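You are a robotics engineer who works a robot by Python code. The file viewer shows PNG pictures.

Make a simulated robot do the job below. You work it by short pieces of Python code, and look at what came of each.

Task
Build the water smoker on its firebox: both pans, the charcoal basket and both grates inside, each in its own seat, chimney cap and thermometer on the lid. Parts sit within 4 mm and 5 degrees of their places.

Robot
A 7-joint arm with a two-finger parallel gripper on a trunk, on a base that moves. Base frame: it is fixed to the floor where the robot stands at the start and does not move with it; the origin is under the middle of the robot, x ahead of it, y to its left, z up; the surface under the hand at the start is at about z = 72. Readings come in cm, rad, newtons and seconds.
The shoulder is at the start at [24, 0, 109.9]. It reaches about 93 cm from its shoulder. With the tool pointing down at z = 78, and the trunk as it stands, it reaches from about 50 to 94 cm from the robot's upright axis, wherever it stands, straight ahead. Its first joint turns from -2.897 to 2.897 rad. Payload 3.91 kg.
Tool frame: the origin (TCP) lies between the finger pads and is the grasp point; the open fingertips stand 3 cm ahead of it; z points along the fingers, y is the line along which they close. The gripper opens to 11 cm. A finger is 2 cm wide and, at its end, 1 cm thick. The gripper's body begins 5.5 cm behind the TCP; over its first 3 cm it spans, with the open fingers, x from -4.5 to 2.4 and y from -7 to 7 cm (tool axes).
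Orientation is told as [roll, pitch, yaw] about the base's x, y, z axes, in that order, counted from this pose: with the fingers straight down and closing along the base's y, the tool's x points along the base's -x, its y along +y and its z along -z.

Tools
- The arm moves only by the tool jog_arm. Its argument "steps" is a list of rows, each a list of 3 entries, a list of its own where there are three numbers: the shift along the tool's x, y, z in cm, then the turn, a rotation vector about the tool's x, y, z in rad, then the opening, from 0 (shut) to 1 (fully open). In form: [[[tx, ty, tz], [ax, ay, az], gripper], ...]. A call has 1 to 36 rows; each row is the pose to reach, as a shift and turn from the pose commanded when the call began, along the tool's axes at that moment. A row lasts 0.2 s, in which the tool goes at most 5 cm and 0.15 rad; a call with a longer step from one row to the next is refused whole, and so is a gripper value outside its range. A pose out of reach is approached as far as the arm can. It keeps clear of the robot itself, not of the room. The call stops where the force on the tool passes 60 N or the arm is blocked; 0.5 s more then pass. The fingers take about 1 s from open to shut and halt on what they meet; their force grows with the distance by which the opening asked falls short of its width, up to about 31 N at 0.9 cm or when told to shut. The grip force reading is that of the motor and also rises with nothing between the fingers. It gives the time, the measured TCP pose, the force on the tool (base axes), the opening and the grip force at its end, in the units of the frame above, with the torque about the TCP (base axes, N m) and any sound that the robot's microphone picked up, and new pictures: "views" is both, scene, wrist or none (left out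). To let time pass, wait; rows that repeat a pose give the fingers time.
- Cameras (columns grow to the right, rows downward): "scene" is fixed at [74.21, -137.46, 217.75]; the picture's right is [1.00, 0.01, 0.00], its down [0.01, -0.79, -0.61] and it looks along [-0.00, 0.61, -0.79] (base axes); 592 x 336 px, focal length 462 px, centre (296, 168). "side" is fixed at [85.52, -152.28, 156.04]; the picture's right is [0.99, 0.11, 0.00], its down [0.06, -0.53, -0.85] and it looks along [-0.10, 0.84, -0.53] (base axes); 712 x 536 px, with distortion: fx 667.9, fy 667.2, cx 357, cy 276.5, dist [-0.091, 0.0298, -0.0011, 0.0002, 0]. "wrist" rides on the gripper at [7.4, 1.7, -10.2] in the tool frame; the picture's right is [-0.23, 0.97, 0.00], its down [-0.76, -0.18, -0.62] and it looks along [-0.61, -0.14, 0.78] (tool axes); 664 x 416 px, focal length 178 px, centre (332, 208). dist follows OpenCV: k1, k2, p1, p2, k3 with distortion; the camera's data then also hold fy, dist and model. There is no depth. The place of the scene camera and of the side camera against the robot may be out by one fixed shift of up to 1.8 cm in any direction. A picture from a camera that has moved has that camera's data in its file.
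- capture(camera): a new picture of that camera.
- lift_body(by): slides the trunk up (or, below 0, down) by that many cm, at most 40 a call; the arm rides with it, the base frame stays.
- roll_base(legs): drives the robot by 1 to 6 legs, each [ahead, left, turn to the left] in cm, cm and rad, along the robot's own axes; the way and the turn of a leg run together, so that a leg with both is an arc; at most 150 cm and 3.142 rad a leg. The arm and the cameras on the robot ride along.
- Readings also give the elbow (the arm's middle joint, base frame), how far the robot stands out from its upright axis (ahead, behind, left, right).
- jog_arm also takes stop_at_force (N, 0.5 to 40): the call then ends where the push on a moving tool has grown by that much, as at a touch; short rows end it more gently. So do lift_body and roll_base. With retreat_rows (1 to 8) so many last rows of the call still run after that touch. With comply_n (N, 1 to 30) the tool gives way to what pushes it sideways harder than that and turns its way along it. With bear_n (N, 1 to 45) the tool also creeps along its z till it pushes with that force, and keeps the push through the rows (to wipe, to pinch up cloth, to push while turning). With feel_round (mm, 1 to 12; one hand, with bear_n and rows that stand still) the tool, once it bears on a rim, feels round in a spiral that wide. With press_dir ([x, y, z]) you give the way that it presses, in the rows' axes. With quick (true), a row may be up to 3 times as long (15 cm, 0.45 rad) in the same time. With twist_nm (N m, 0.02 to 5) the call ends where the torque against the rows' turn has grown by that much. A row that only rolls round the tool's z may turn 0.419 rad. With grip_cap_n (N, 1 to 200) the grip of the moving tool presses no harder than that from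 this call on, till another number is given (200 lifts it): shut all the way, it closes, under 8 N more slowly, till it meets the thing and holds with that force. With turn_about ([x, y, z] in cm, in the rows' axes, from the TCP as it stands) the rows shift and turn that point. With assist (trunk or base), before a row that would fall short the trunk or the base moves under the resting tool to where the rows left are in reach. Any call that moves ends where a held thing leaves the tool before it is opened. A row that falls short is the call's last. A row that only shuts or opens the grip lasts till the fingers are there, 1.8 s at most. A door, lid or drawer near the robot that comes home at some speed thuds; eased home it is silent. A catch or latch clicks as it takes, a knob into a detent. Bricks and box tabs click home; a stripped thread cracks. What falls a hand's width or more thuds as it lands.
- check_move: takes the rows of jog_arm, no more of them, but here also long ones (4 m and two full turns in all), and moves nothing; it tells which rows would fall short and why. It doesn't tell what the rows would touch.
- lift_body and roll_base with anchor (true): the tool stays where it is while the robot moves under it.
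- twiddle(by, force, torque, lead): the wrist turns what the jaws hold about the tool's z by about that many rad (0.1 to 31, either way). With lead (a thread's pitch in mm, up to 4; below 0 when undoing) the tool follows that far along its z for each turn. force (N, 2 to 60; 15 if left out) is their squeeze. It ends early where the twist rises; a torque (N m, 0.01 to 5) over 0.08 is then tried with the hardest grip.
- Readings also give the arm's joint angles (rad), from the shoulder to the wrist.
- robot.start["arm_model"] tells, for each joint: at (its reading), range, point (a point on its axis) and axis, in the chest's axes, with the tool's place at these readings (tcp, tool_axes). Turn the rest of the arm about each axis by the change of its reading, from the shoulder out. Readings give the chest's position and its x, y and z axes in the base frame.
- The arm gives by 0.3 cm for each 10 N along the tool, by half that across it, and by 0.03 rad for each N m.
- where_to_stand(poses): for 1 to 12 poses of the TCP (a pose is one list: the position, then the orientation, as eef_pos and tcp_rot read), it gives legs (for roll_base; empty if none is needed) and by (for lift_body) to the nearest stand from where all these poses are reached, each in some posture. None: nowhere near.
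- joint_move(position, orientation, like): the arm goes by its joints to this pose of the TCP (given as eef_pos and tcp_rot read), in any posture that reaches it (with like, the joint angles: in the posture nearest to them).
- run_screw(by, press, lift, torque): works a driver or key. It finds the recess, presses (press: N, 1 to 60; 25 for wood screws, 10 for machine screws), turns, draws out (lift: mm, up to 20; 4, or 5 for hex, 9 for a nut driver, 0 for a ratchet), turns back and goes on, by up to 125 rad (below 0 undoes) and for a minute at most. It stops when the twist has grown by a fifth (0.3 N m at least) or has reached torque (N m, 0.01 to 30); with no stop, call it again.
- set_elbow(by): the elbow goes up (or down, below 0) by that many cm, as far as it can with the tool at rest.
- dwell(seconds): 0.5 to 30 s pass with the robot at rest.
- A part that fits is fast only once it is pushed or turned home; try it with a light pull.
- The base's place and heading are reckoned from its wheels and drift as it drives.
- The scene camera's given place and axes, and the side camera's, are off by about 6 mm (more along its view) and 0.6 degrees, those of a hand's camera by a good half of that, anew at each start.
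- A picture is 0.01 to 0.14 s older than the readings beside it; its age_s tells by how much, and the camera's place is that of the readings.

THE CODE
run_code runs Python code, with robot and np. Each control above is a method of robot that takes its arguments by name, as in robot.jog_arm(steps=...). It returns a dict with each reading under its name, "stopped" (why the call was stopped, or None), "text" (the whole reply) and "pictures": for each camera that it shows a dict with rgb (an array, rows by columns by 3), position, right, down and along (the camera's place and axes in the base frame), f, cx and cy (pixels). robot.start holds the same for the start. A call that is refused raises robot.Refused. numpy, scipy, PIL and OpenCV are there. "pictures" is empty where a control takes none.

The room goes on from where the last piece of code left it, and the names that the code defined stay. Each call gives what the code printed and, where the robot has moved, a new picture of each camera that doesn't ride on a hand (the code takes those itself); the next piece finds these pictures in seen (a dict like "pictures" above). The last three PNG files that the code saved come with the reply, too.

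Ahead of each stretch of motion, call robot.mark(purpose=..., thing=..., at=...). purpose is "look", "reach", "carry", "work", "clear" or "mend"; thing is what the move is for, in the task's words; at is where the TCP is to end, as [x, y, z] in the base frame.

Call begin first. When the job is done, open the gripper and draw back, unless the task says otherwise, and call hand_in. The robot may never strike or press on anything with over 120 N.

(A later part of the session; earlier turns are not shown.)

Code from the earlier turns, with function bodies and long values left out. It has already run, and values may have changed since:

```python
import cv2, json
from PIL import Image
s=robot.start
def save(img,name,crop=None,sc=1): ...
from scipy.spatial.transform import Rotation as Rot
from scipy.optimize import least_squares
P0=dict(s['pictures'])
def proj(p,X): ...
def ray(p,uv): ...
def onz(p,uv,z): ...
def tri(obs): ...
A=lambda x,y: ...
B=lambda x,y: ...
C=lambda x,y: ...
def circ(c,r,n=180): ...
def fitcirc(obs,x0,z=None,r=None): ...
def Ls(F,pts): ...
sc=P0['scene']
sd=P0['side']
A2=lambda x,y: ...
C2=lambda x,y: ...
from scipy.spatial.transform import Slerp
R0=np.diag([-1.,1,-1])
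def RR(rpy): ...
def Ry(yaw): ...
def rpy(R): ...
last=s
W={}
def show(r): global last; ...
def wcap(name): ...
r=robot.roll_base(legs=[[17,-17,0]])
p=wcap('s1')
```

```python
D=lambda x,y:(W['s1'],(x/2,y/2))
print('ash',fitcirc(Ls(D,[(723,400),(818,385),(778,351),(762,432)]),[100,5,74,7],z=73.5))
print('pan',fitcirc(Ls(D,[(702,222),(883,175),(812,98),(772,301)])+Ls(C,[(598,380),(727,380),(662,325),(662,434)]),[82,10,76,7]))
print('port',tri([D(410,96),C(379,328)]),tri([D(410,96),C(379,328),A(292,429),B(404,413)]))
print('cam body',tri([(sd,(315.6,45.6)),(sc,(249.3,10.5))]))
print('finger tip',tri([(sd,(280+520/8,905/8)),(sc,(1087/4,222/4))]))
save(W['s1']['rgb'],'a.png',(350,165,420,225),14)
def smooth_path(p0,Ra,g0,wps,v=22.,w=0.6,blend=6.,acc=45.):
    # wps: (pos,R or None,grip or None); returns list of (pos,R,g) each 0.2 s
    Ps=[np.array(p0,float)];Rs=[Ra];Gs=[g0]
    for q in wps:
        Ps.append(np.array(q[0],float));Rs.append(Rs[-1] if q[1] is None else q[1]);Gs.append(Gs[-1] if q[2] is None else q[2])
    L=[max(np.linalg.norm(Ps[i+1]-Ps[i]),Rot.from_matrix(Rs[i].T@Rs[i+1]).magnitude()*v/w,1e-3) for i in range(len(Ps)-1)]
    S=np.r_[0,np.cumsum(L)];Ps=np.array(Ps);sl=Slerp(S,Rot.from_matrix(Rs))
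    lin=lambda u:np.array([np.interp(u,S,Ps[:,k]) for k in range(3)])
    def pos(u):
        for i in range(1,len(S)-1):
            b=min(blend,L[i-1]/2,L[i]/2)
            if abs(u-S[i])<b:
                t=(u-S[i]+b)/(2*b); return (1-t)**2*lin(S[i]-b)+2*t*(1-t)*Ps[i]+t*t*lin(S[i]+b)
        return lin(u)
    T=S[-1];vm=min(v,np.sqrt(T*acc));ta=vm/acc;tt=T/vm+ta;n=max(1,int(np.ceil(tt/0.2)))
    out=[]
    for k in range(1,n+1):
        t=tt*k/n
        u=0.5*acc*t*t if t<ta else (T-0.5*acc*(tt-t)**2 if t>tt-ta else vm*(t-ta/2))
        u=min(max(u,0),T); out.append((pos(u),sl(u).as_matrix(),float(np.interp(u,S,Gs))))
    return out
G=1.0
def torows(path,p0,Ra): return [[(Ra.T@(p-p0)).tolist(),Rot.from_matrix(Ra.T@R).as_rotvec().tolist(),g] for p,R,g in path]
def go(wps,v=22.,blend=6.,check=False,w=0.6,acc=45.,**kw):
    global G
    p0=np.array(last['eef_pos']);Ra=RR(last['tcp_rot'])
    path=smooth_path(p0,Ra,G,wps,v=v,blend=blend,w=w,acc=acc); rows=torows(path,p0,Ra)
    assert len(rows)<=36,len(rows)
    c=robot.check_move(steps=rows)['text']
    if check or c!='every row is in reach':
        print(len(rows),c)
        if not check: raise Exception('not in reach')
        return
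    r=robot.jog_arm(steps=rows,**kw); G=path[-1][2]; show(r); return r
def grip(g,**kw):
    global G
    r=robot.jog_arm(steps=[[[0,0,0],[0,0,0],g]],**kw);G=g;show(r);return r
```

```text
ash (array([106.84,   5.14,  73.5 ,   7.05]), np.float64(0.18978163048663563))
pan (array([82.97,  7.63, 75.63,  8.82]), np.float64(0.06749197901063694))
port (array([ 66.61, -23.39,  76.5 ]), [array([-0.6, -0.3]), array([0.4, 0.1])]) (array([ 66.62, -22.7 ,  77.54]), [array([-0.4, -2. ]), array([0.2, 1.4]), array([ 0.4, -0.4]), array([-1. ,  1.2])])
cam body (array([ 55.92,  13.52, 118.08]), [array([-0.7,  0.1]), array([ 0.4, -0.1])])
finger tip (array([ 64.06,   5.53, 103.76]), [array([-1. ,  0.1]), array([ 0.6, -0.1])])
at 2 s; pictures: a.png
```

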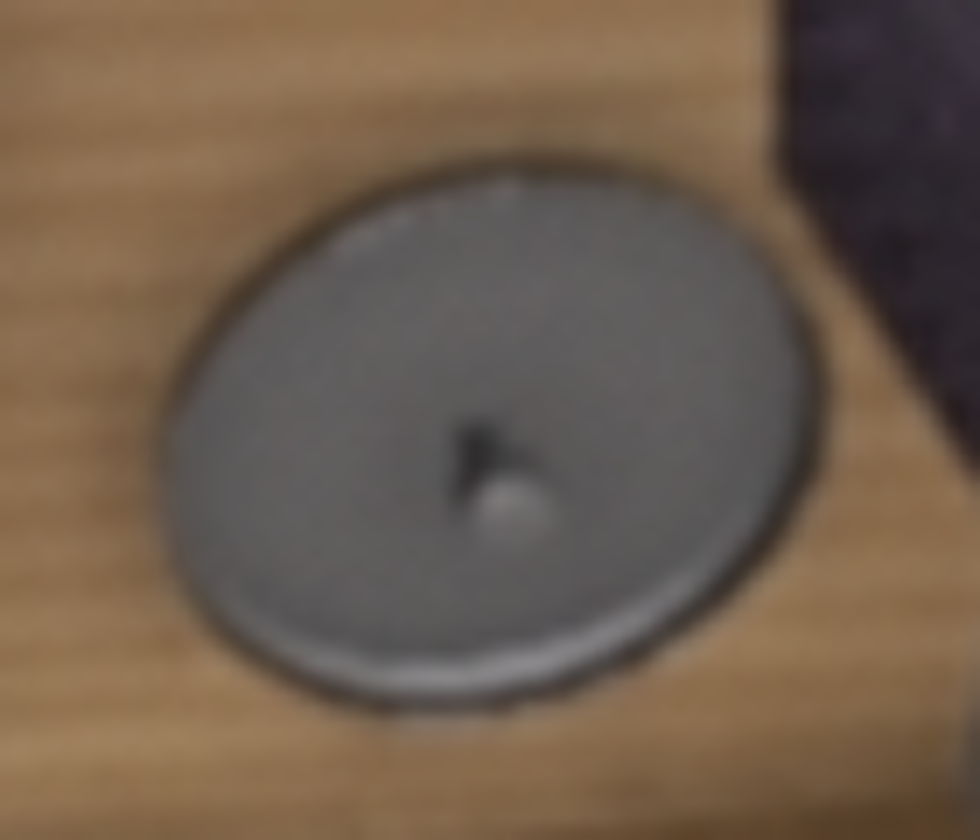

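```python
go([([104,5,99],Ry(0),0.6),([106.8,5.1,86],Ry(0),0.45),([107.3,5.1,75.3],None,None)],check=True)
go([([104,5,99],Ry(0),0.6),([106.8,5.1,86],Ry(0),0.45),([108.5,5.1,75.3],None,None)],check=True)
```

```text
14 would fall short: row 9, 10, 11, 12, 13, 14 (row 9: joint 7 at its end (1 is at the shoulder); short by 2.0 cm and 0.0 rad; another posture of the arm reaches the last pose; with assist the robot looks for a place from which the rows are in reach)
14 would fall short: row 9, 10, 11, 12, 13, 14 (row 9: joint 7 at its end (1 is at the shoulder); short by 2.1 cm and 0.0 rad; another posture of the arm reaches the last pose; with assist the robot looks for a place from which the rows are in reach)
at 2 s; pictures: scene, side
```

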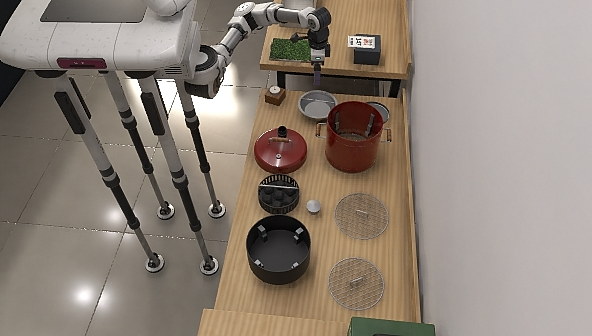

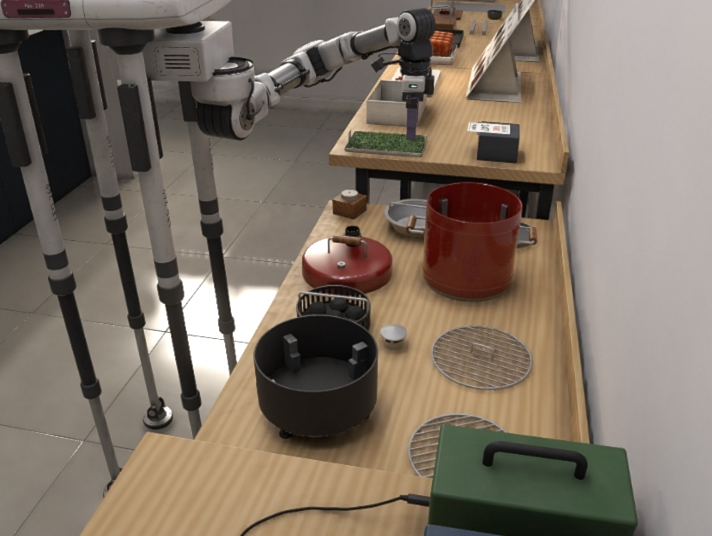

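```python
go([([104,5,99],Ry(0.6),0.6),([106.8,5.1,86],Ry(0.7),0.45),([107.5,5.1,75.3],None,None)],check=True)
robot.mark(purpose='reach',thing='ash pan',at=[106.8,5.1,84])
r=go([([104,5,99],Ry(0.6),0.6),([106.8,5.1,84],Ry(0.7),0.45)])
p=wcap('ash1'); save(p['rgb'],'a.png',None,2)
```

```text
14 every row is in reach
{'stopped': None, 't': 5.2, 'eef_pos': [106.75, 4.84, 84.09], 'tcp_rot': [0.002, 0.005, 0.699], 'ft_force': [-0.5, 0.4, 0.0], 'wrist_torque': [-0.01, -0.01, 0.02], 'finger_gap': 5.04, 'gripper_force': 0.1, 'elbow': [70.59, 3.35, 107.73], 'joint angles': [-0.71, 1.52, 1.649, 0.773, 1.55, 1.484, 2.379], 'chest position': [31.24, -17.09, 109.88]}
["joints allow a turn about the tool's z of: [0.524, -5.411]"]
at 5 s; pictures: scene, side, a.png
```

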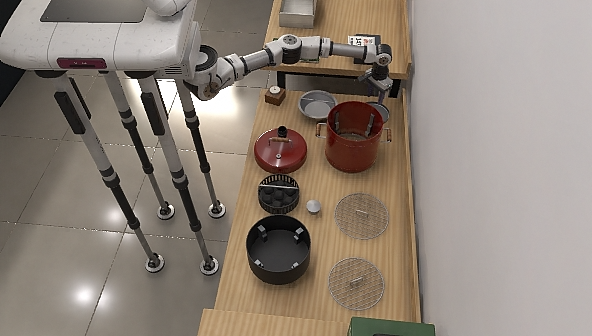

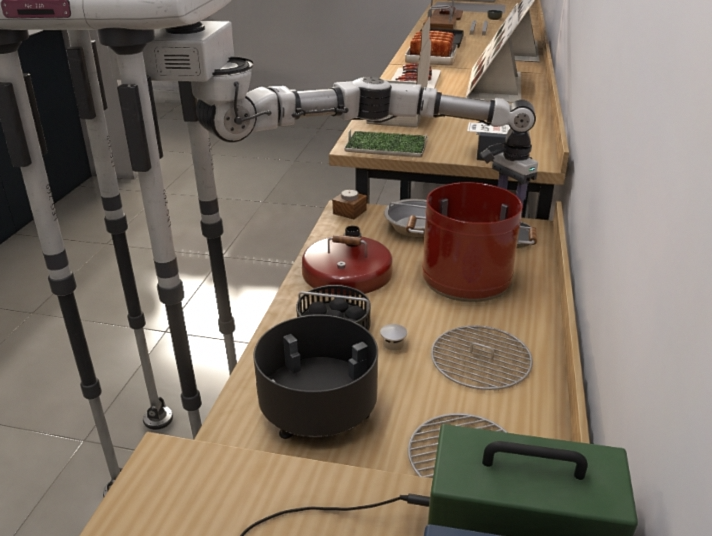

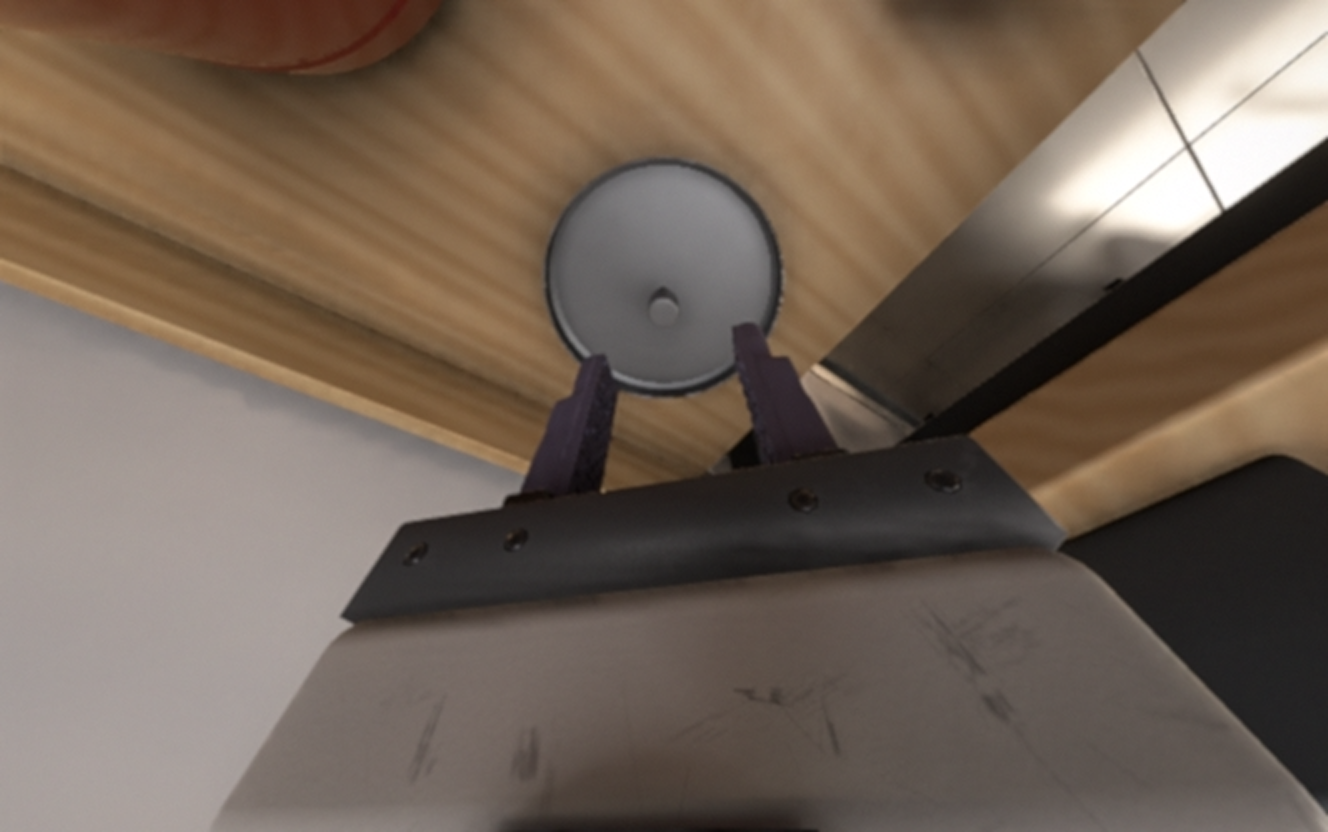

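```python
def view(p,name,crop=None,sc=2,curves=(),pts=(),gamma=1.0):
    img=p['rgb']; x0=y0=0
    if crop: x0,y0,x1,y1=crop; img=img[y0:y1,x0:x1]
    img=(255*(img/255.)**gamma).astype(np.uint8)
    img=cv2.resize(np.ascontiguousarray(img),None,fx=sc,fy=sc,interpolation=cv2.INTER_CUBIC)
    cols=[(0,255,0),(0,200,255),(255,255,0),(255,0,255),(255,120,0),(255,255,255)]
    for i,c in enumerate(curves):
        c=np.atleast_2d(c); c=c[(c-p['position'])@p['along']>0.5]
        if len(c)==0: continue
        for u in (proj(p,c)-[x0,y0])*sc:
            if np.abs(u).max()<1e4: cv2.circle(img,(int(u[0]),int(u[1])),1,cols[i%6],-1)
    for X in pts:
        u=(proj(p,X)[0]-[x0,y0])*sc; cv2.drawMarker(img,(int(u[0]),int(u[1])),(0,255,0),cv2.MARKER_CROSS,14,1)
    Image.fromarray(img).save(name)
def T2W(p,X): return p['tcp']+np.atleast_2d(X)@p['R'].T
for n,p in W.items():
    print(n,p['R'].T@(p['position']-p['tcp']),np.round(p['R'].T@np.c_[p['right'],p['down'],p['along']],4).tolist())
def tips(p): return [T2W(p,[sx,sy*p['gap']/2,3])[0] for sx in(-1,1) for sy in(-1,1)]+[T2W(p,[1,sy*(p['gap']/2+1),3])[0] for sy in (-1,1)]
p=W['ash1'];E=lambda x,y:(W['ash1'],(x/2,y/2)); D2=lambda x,y:(W['s1'],(350+x/14,165+y/14))
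print('knob',tri([E(664,311),D2(510,510)]))
print('rim',fitcirc(Ls(E,[(544,275),(783,275),(664,157),(664,397)])+Ls(D2,[(157,470),(830,390),(530,158),(440,715)]),[106,5,74,7]))
view(p,'a.png',(260,70,410,240),7,pts=tips(p))
view(W['start'],'b.png',(220,130,470,260),5,pts=tips(W['start']))
```

```text
start [  7.34   1.8  -10.1 ] [[-0.2287, -0.7605, -0.6077], [0.9735, -0.1773, -0.1445], [0.0021, -0.6246, 0.7809]]
s1 [  7.41   1.75 -10.23] [[-0.2279, -0.7606, -0.6079], [0.9737, -0.1767, -0.144], [0.0021, -0.6247, 0.7808]]
ash1 [  7.26   1.75 -10.18] [[-0.2279, -0.7597, -0.6092], [0.9737, -0.1787, -0.1413], [-0.0015, -0.6253, 0.7804]]
knob (array([106.95,   5.1 ,  75.29]), [array([0.5, 0.3]), array([-0.2,  0. ])])
rim (array([107.21,   5.16,  73.16,   7.09]), np.float64(0.07242621439129107))
at 5 s; pictures: a.png, b.png
```

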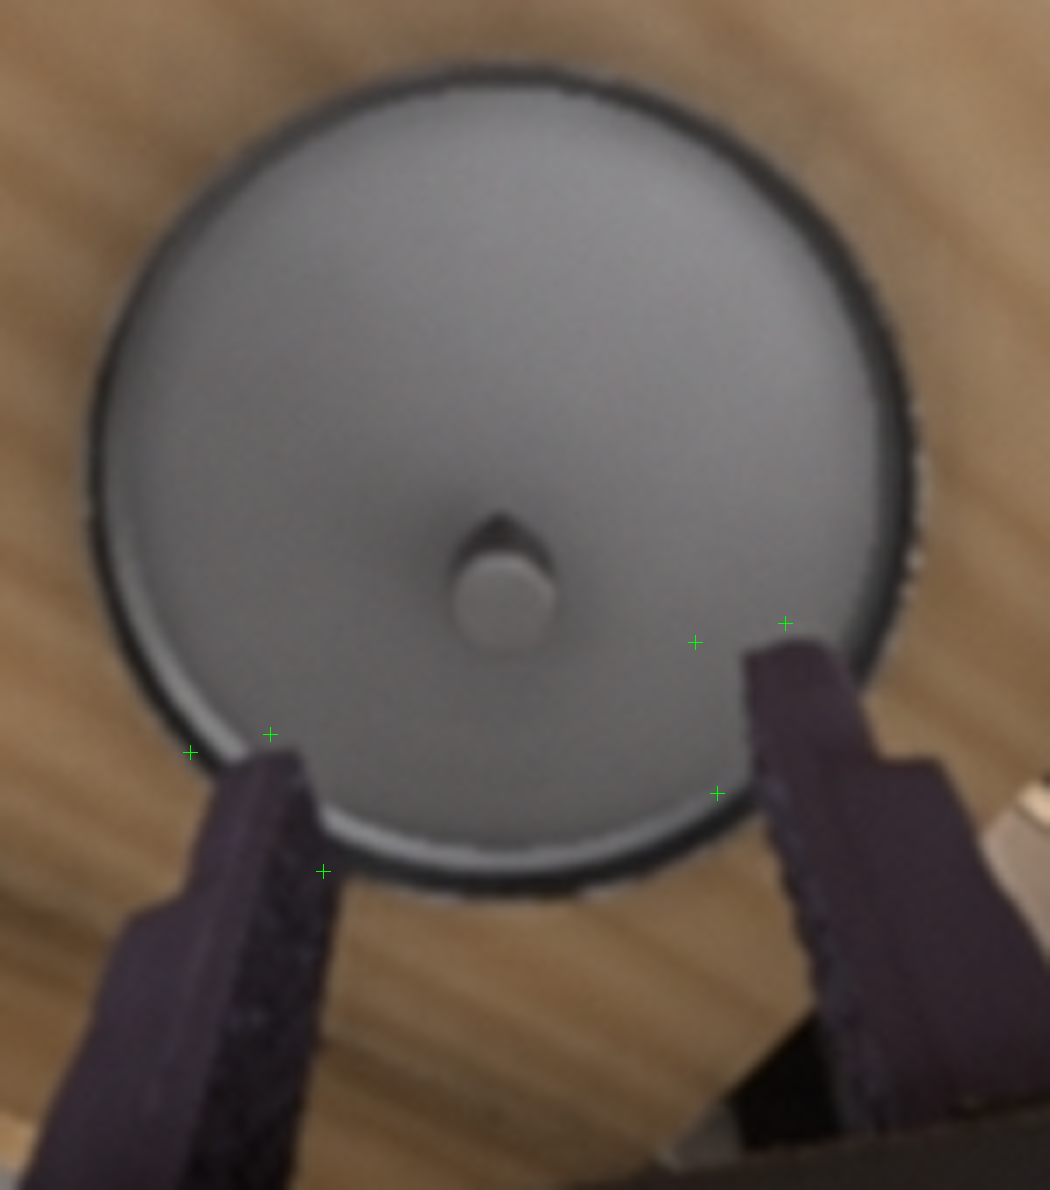

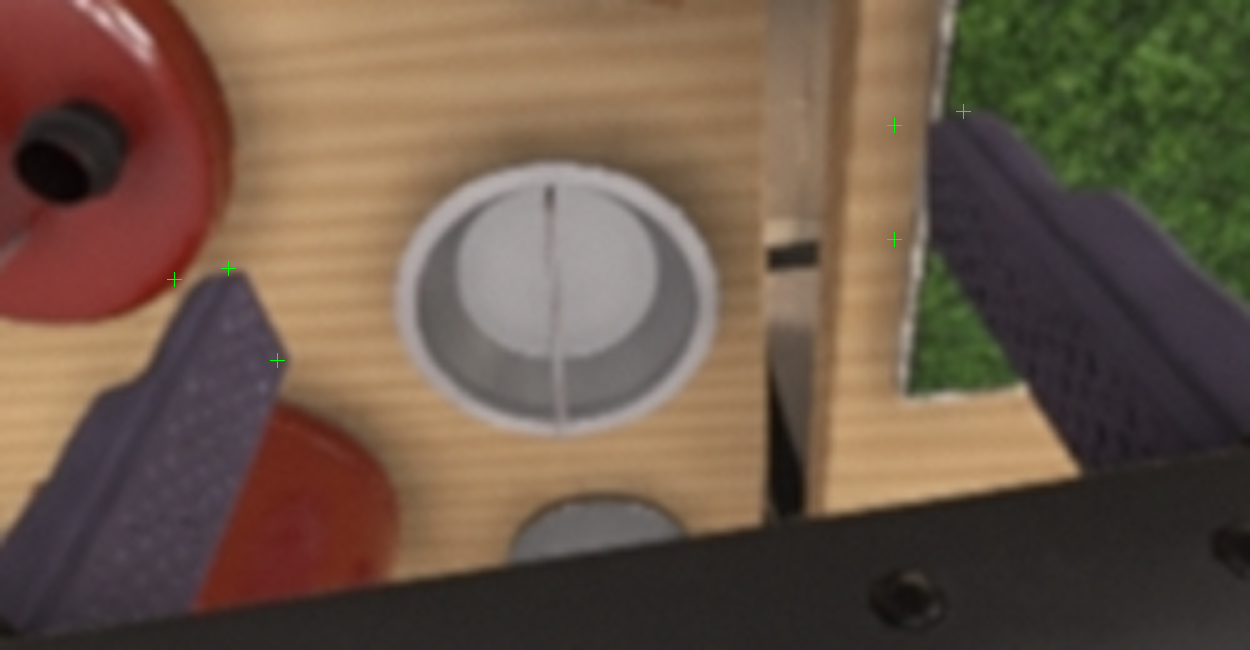

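```python
CP=np.array([7.38,1.73,-10.17]); _r=np.array([-0.2279,0.9737,0]); _a=np.array([-0.6080,-0.1423,0.7811]);_a/=np.linalg.norm(_a);_r-=_a*(_r@_a);_r/=np.linalg.norm(_r)
CR=np.c_[_r,np.cross(_a,_r),_a]
def toolpose(p):
    if 'raw' not in p: p['raw']=(np.array(p['position']),np.c_[p['right'],p['down'],p['along']],p['tcp'].copy(),p['R'].copy())
    c,M,t,R=p['raw']; R2=Rot.from_matrix(M@CR.T); Rm=Rot.from_matrix([R2.as_matrix(),R]).mean().as_matrix()
    return (t+c-Rm@CP)/2,Rm
def mkcam(p,d,e=np.zeros(6),tool=False):
    if 'tp' not in p: p['tp']=toolpose(p)
    t,R=p['tp']
    if tool: t,R=np.zeros(3),np.eye(3)
    else: t=t+e[:3]; R=Rot.from_rotvec(e[3:]).as_matrix()@R
    M=R@Rot.from_rotvec(d[3:]).as_matrix()@CR
    return dict(rgb=p['rgb'],position=t+R@(CP+d[:3]),right=M[:,0],down=M[:,1],along=M[:,2],f=p['f'],cx=p['cx'],cy=p['cy'],tcp=t,R=R,gap=p['gap'])
def rays(p,uv):
    uv=np.atleast_2d(uv); return p['along']+np.outer((uv[:,0]-p['cx'])/p['f'],p['right'])+np.outer((uv[:,1]-p['cy'])/p['f'],p['down'])
def circres(p,uv,c):
    # signed pixel distance of the points to the picture of a level circle
    uv=np.atleast_2d(np.array(uv,float))
    def g(uv):
        d=rays(p,uv); X=p['position']+d*((c[2]-p['position'][2])/d[:,2:3]); return np.linalg.norm(X[:,:2]-c[:2],axis=1)-c[3]
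    g0=g(uv); return g0/np.hypot(g(uv+[.1,0])-g0,g(uv+[0,.1])-g0)*.1
TIP=[((1,-2.52,3),(260+298/7,70+750/7)),((1,2.52,3),(260+742/7,70+652/7)),((-1,-2.52,3),(260+345/7,70+880/7)),
     ((1,-5.51,3),(220+243/5,130+270/5)),((-1,-5.51,3),(220+289/5,130+360/5)),((1,5.51,3),(220+928/5,130+122/5)),((-1,5.51,3),(220+927/5,130+240/5))]
SYM=[((415/2,553/2),(943/2,481/2),-6.3),((516/2,540/2),(802/2,499/2),-6.3),((403/2,523/2),(968/2,436/2),-5.5)]
PTS={'knob':[('ash1',(260+504/7,70+602/7)),('s1',(350+510/14,165+510/14))]}
CIR={'ash':[('ash1',np.array([(544,275),(783,275),(664,157),(664,398)])/2),('s1',np.array([(157,470),(830,390),(530,158),(440,715)])/14+[350,165])]}
VAL={'knob':np.array([107,5,75.]),'ash':np.array([107,5,73,7.])}
DC=np.zeros(6); EV={}; LOOSE={}
def BA(verbose=True):
    global DC
    vs=sorted({v for o in list(PTS.values())+list(CIR.values()) for v,_ in o})
    names=list(PTS)+list(CIR)
    x0=np.concatenate([DC,[2,5,-6.3,2,2.7,-6.3,2,6,-5.5]]+[EV.get(v,np.zeros(6)) for v in vs]+[VAL[n] for n in names])
    def unp(x):
        i=15;e={};val={}
        for v in vs: e[v]=x[i:i+6];i+=6
        for n in names: k=len(VAL[n]);val[n]=x[i:i+k];i+=k
        return x[:6],x[6:15].reshape(3,3),e,val
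    def f(x,rep=False):
        d,sy,e,val=unp(x); out={'prior':d/[.3,.3,.3,.006,.006,.006]}
        ct=mkcam(W['start'],d,tool=True)
        out['tip']=np.concatenate([proj(ct,X)[0]-uv for X,uv in TIP])/0.8
        out['sym']=np.concatenate([np.r_[(proj(ct,X*[1,-1,1])[0]-a)/1.,(proj(ct,X)[0]-b)/1.,(X[2]-z)/.5] for X,(a,b,z) in zip(sy,SYM)])
        cams={v:mkcam(W[v],d,e[v]) for v in vs}
        for v in vs: out['e'+v]=e[v]/LOOSE.get(v,np.array([.07,.07,.07,.0015,.0015,.0015]))
        for n,o in PTS.items(): out[n]=np.concatenate([proj(cams[v],val[n])[0]-uv for v,uv in o])/0.5
        for n,o in CIR.items(): out[n]=np.concatenate([circres(cams[v],uv,val[n])/0.5*min(1,np.sqrt(12/len(uv))) for v,uv in o])
        return out if rep else np.concatenate(list(out.values()))
    o=least_squares(f,x0,x_scale='jac'); d,sy,e,val=unp(o.x); DC=d.copy(); EV.update(e); VAL.update(val)
    sg=unp(np.sqrt(np.diag(np.linalg.pinv(o.jac.T@o.jac))))
    if verbose:
        rep=f(o.x,True); print('cam',d[:3],np.degrees(d[3:]),'sd',sg[0][:3],'tip rms',np.std(rep['tip']).round(2),'sym',np.std(rep['sym']).round(2))
        for n in names: print(n,val[n],'sd',sg[3][n],'rms',np.sqrt(np.mean(rep[n]**2)).round(2))
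    return sy
cam=lambda v,tool=False:mkcam(W[v],DC,EV.get(v,np.zeros(6)),tool)
print(BA())
view(cam('ash1'),'a.png',(260,70,410,240),7,pts=tips(cam('ash1')),curves=[circ(VAL['ash'],VAL['ash'][3]),circ(VAL['knob'],0.8,30)])
```

```text
cam [-0.13 -0.35  0.39] [ 0.06 -0.03 -0.06] sd [0.07 0.06 0.07] tip rms 0.57 sym 0.18
knob [107.41   4.87  74.54] sd [0.25 0.14 0.61] rms 0.13
ash [107.58   4.92  72.53   7.15] sd [0.15 0.1  0.35 0.11] rms 0.49
[[ 2.35  4.5  -6.23]
 [ 2.35  2.46 -6.22]
 [ 2.27  5.38 -5.38]]
at 5 s; pictures: a.png
```

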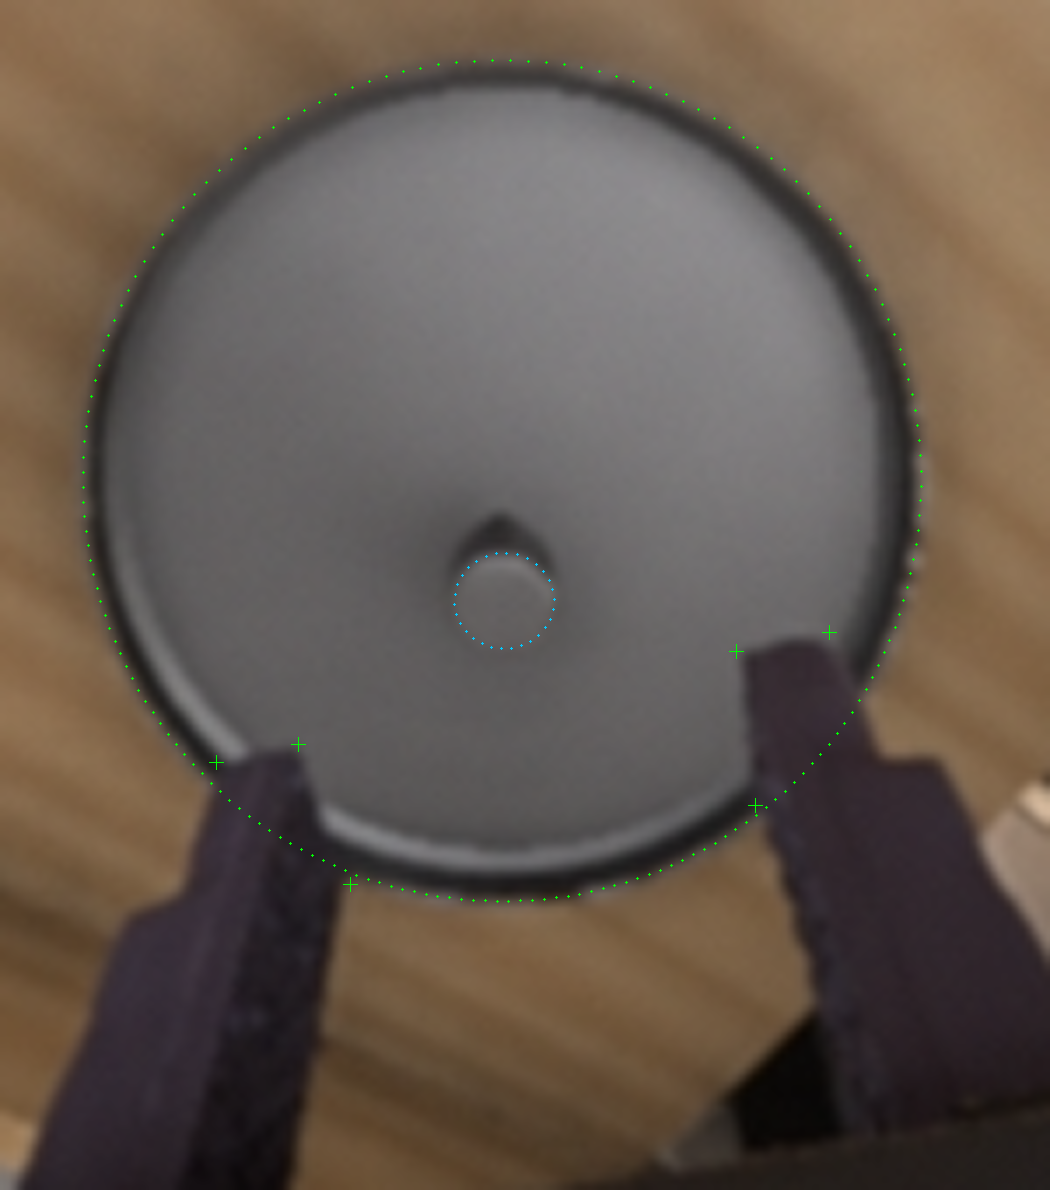

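```python
robot.mark(purpose='reach',thing='ash pan',at=[107.3,4.9,76.3])
r=go([([107.3,4.9,76.3],Ry(0.7),0.36)],v=10)
p=wcap('ash2'); c=cam('ash2')
view(c,'a.png',(230,80,440,270),5,pts=tips(c),curves=[circ(VAL['ash'],VAL['ash'][3]),circ(VAL['knob'],0.8,30)])
```

```text
{'stopped': None, 't': 6.9, 'eef_pos': [107.39, 4.83, 76.26], 'tcp_rot': [-0.001, 0.0, 0.697], 'ft_force': [0.5, 0.8, -0.5], 'wrist_torque': [0.02, -0.02, 0.04], 'finger_gap': 4.01, 'gripper_force': 0.0, 'elbow': [71.88, 1.18, 103.81], 'joint angles': [-0.632, 1.41, 1.677, 0.609, 1.574, 1.377, 2.457], 'chest position': [31.25, -17.1, 109.88]}
["joints allow a turn about the tool's z of: [0.524, -5.411]"]
at 7 s; pictures: scene, side, a.png
```

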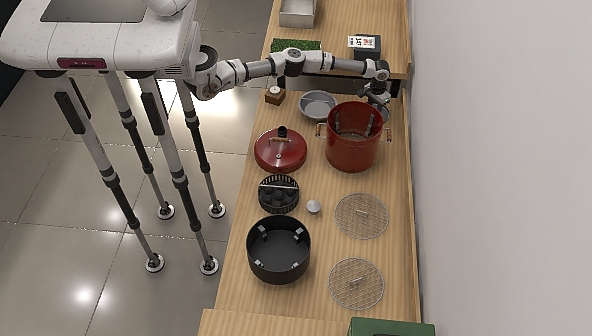

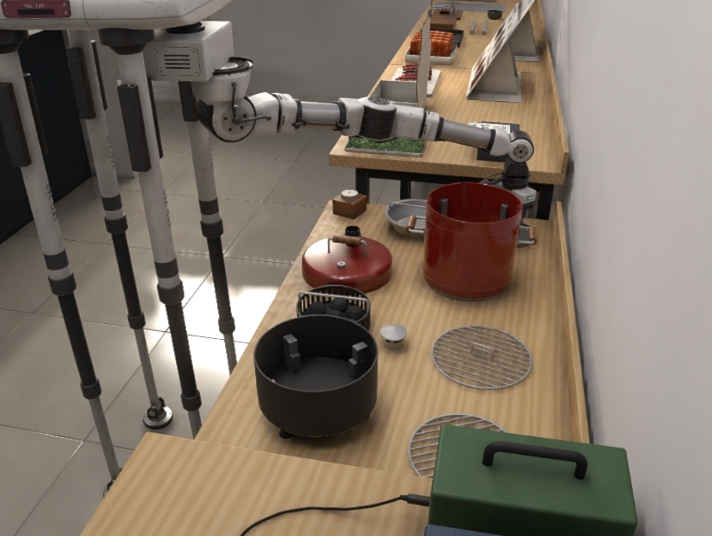

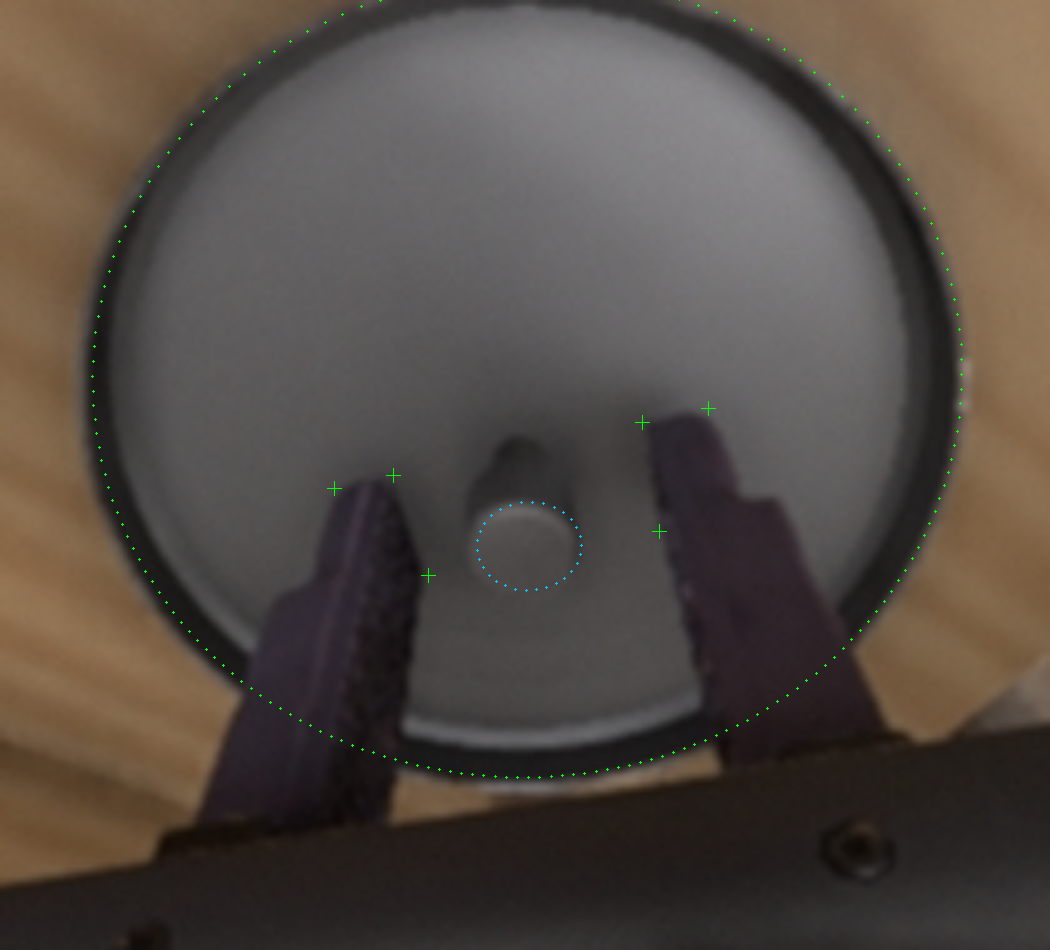

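```python
r=grip(0.0)
p=wcap('ash3')
assert 1.0<r['finger_gap']<2.2
robot.mark(purpose='carry',thing='ash pan',at=[74,-44,102])
r=go([([106,5,103],Ry(0.7),0),([74,-44,102],Ry(0.0),0)],blend=6)
p=wcap('fb1'); c=cam('fb1')
view(c,'a.png',None,2,curves=[circ([68.4,-65.9,86],10.2)])
view(cam('ash3'),'b.png',(230,60,440,270),5)
```

```text
{'stopped': None, 't': 7.8, 'eef_pos': [107.39, 4.79, 76.24], 'tcp_rot': [-0.004, -0.004, 0.696], 'ft_force': [0.6, -0.2, 0.3], 'wrist_torque': [-0.01, 0.01, 0.01], 'finger_gap': 1.66, 'gripper_force': 31.3, 'elbow': [71.99, 1.2, 104.04], 'joint angles': [-0.639, 1.41, 1.677, 0.623, 1.576, 1.372, 2.45], 'chest position': [31.25, -17.1, 109.88]}
['mean force: [0.24, -0.18, -0.24]', "joints allow a turn about the tool's z of: [0.524, -5.411]"]
{'stopped': None, 't': 12.7, 'eef_pos': [74.03, -43.83, 101.96], 'tcp_rot': [-0.003, 0.0, 0.001], 'ft_force': [0.4, 0.3, -2.0], 'wrist_torque': [-0.02, 0.01, -0.02], 'finger_gap': 1.66, 'gripper_force': 31.8, 'elbow': [74.28, -7.81, 121.02], 'joint angles': [-0.384, 1.871, 1.41, 2.028, 1.232, 1.574, 1.47], 'chest position': [31.26, -17.1, 109.88]}
["joints allow a turn about the tool's z of: [1.571, -4.538]"]
at 13 s; pictures: scene, side, a.png, b.png
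```

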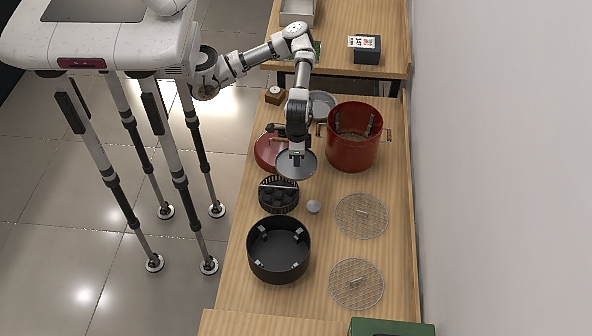

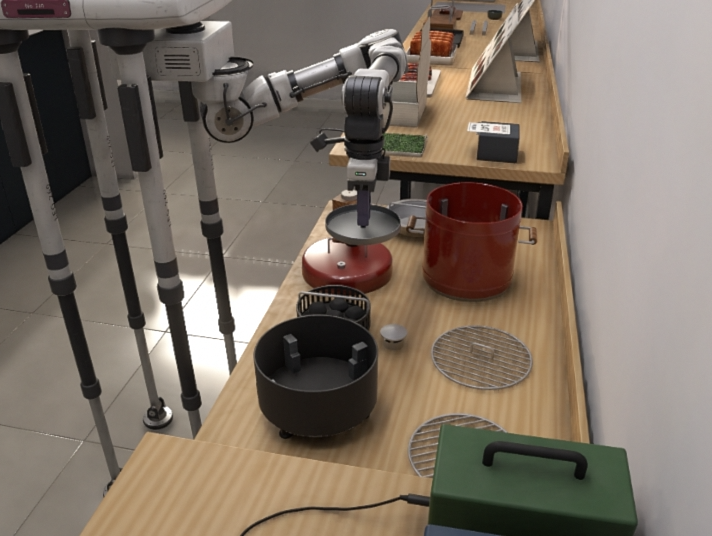

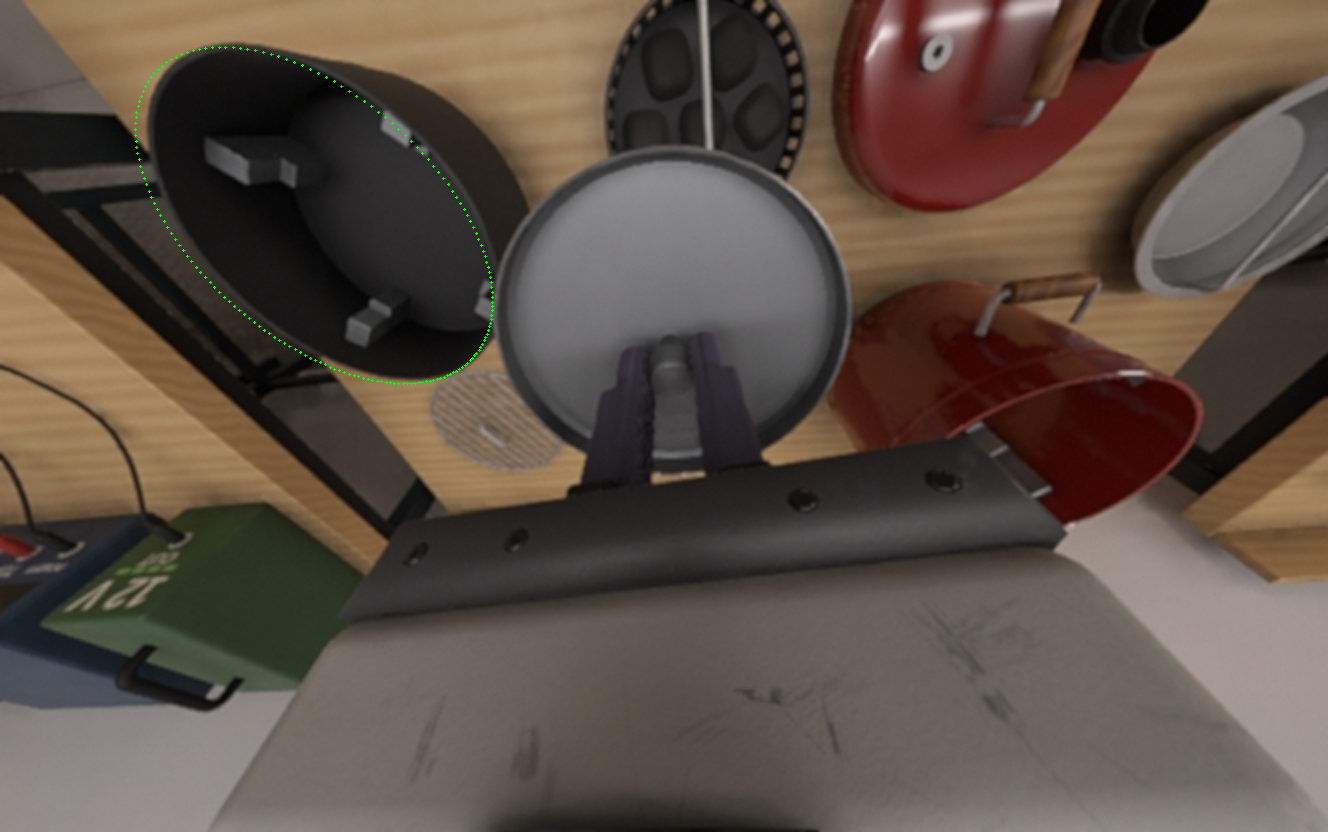

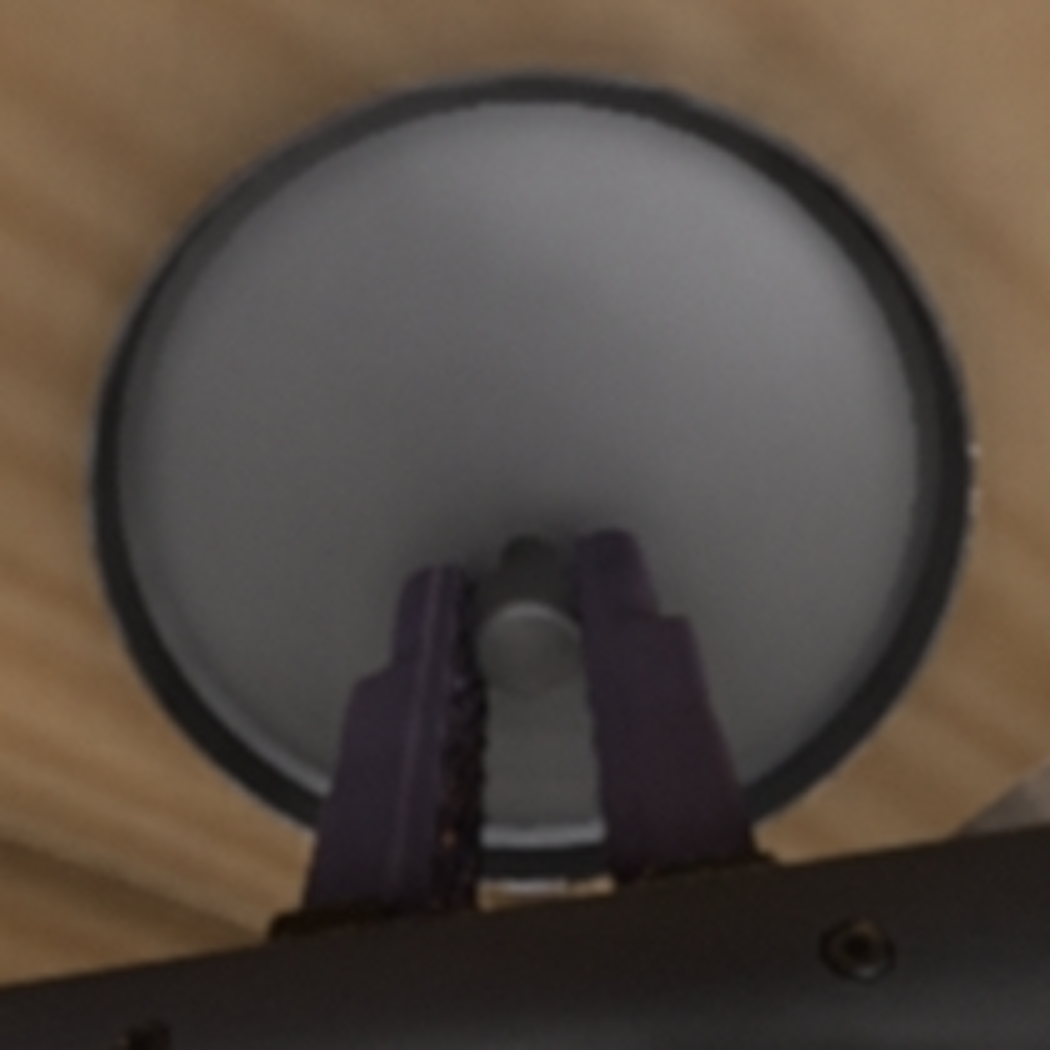

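```python
from scipy.ndimage import map_coordinates, gaussian_filter1d
def snap(p,X,mode='ridge',rng=4,thr=1.0,closed=True,sig=0.7):
    # X: 3D curve; mode: ridge (bright line), dark, edge (colour step), out (brighter outside), in
    uv=proj(p,X); t=(np.roll(uv,-1,0)-np.roll(uv,1,0)) if closed else np.gradient(uv,axis=0)
    n=np.c_[t[:,1],-t[:,0]];n/=np.linalg.norm(n,axis=1)[:,None]
    if closed and np.median(np.sum(n*(uv-uv.mean(0)),1))<0:n=-n
    ss=np.arange(-rng-3,rng+3.01,0.125);img=p['rgb'].astype(float);H,Wd=img.shape[:2];out=[];idx=[]
    for i,(u,nn) in enumerate(zip(uv,n)):
        if (X[i]-p['position'])@p['along']<1 or not(3<u[0]<Wd-3 and 3<u[1]<H-3):continue
        q=u+np.outer(ss,nn)-0.5
        pr=np.array([map_coordinates(img[:,:,k],[q[:,1],q[:,0]],order=1,mode='nearest') for k in range(3)])
        if mode in('ridge','dark'): sc_=-gaussian_filter1d(gaussian_filter1d(pr.mean(0),sig*6,order=1),sig*6,order=1)*64*(1 if mode=='ridge' else -1)
        else:
            g=gaussian_filter1d(pr,sig*8,order=1,axis=1)*8
            sc_=np.linalg.norm(g,axis=0) if mode=='edge' else (g.mean(0)*(1 if mode=='out' else -1) if isinstance(mode,str) else np.array(mode)@g)
        m=np.abs(ss)<=rng;k=np.argmax(np.where(m,sc_,-1e9))
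        if sc_[k]>thr and abs(ss[k])<rng-0.1: out.append(u+ss[k]*nn);idx.append(i)
    return np.array(out),np.array(idx)
def fitc(obs,x0,fix={}):
    x0=np.array(x0,float)
    for k,v in fix.items():x0[k]=v
    fr=[k for k in range(4) if k not in fix]
    def un(x): y=x0.copy();y[fr]=x;return y
    o=least_squares(lambda x:np.concatenate([circres(p,uv,un(x)) for p,uv in obs]),x0[fr],loss='cauchy',f_scale=0.4)
    return un(o.x),np.median(np.abs(o.fun)).round(2)
def dots(p,name,uvs,crop=None,sc=2,gamma=1.0,curves=()):
    view(p,name,crop,sc,gamma=gamma,curves=[p['position']+10*rays(p,uv) for uv in uvs]+list(curves))
view(cam('fb1'),'a.png',(60,10,270,200),6,gamma=0.6)
view(cam('s1'),'b.png',(0,50,120,200),6,gamma=0.6)
view(sd,'c.png',(245,305,390,445),8,gamma=0.6)
```

```text
at 13 s; pictures: a.png, b.png, c.png
```

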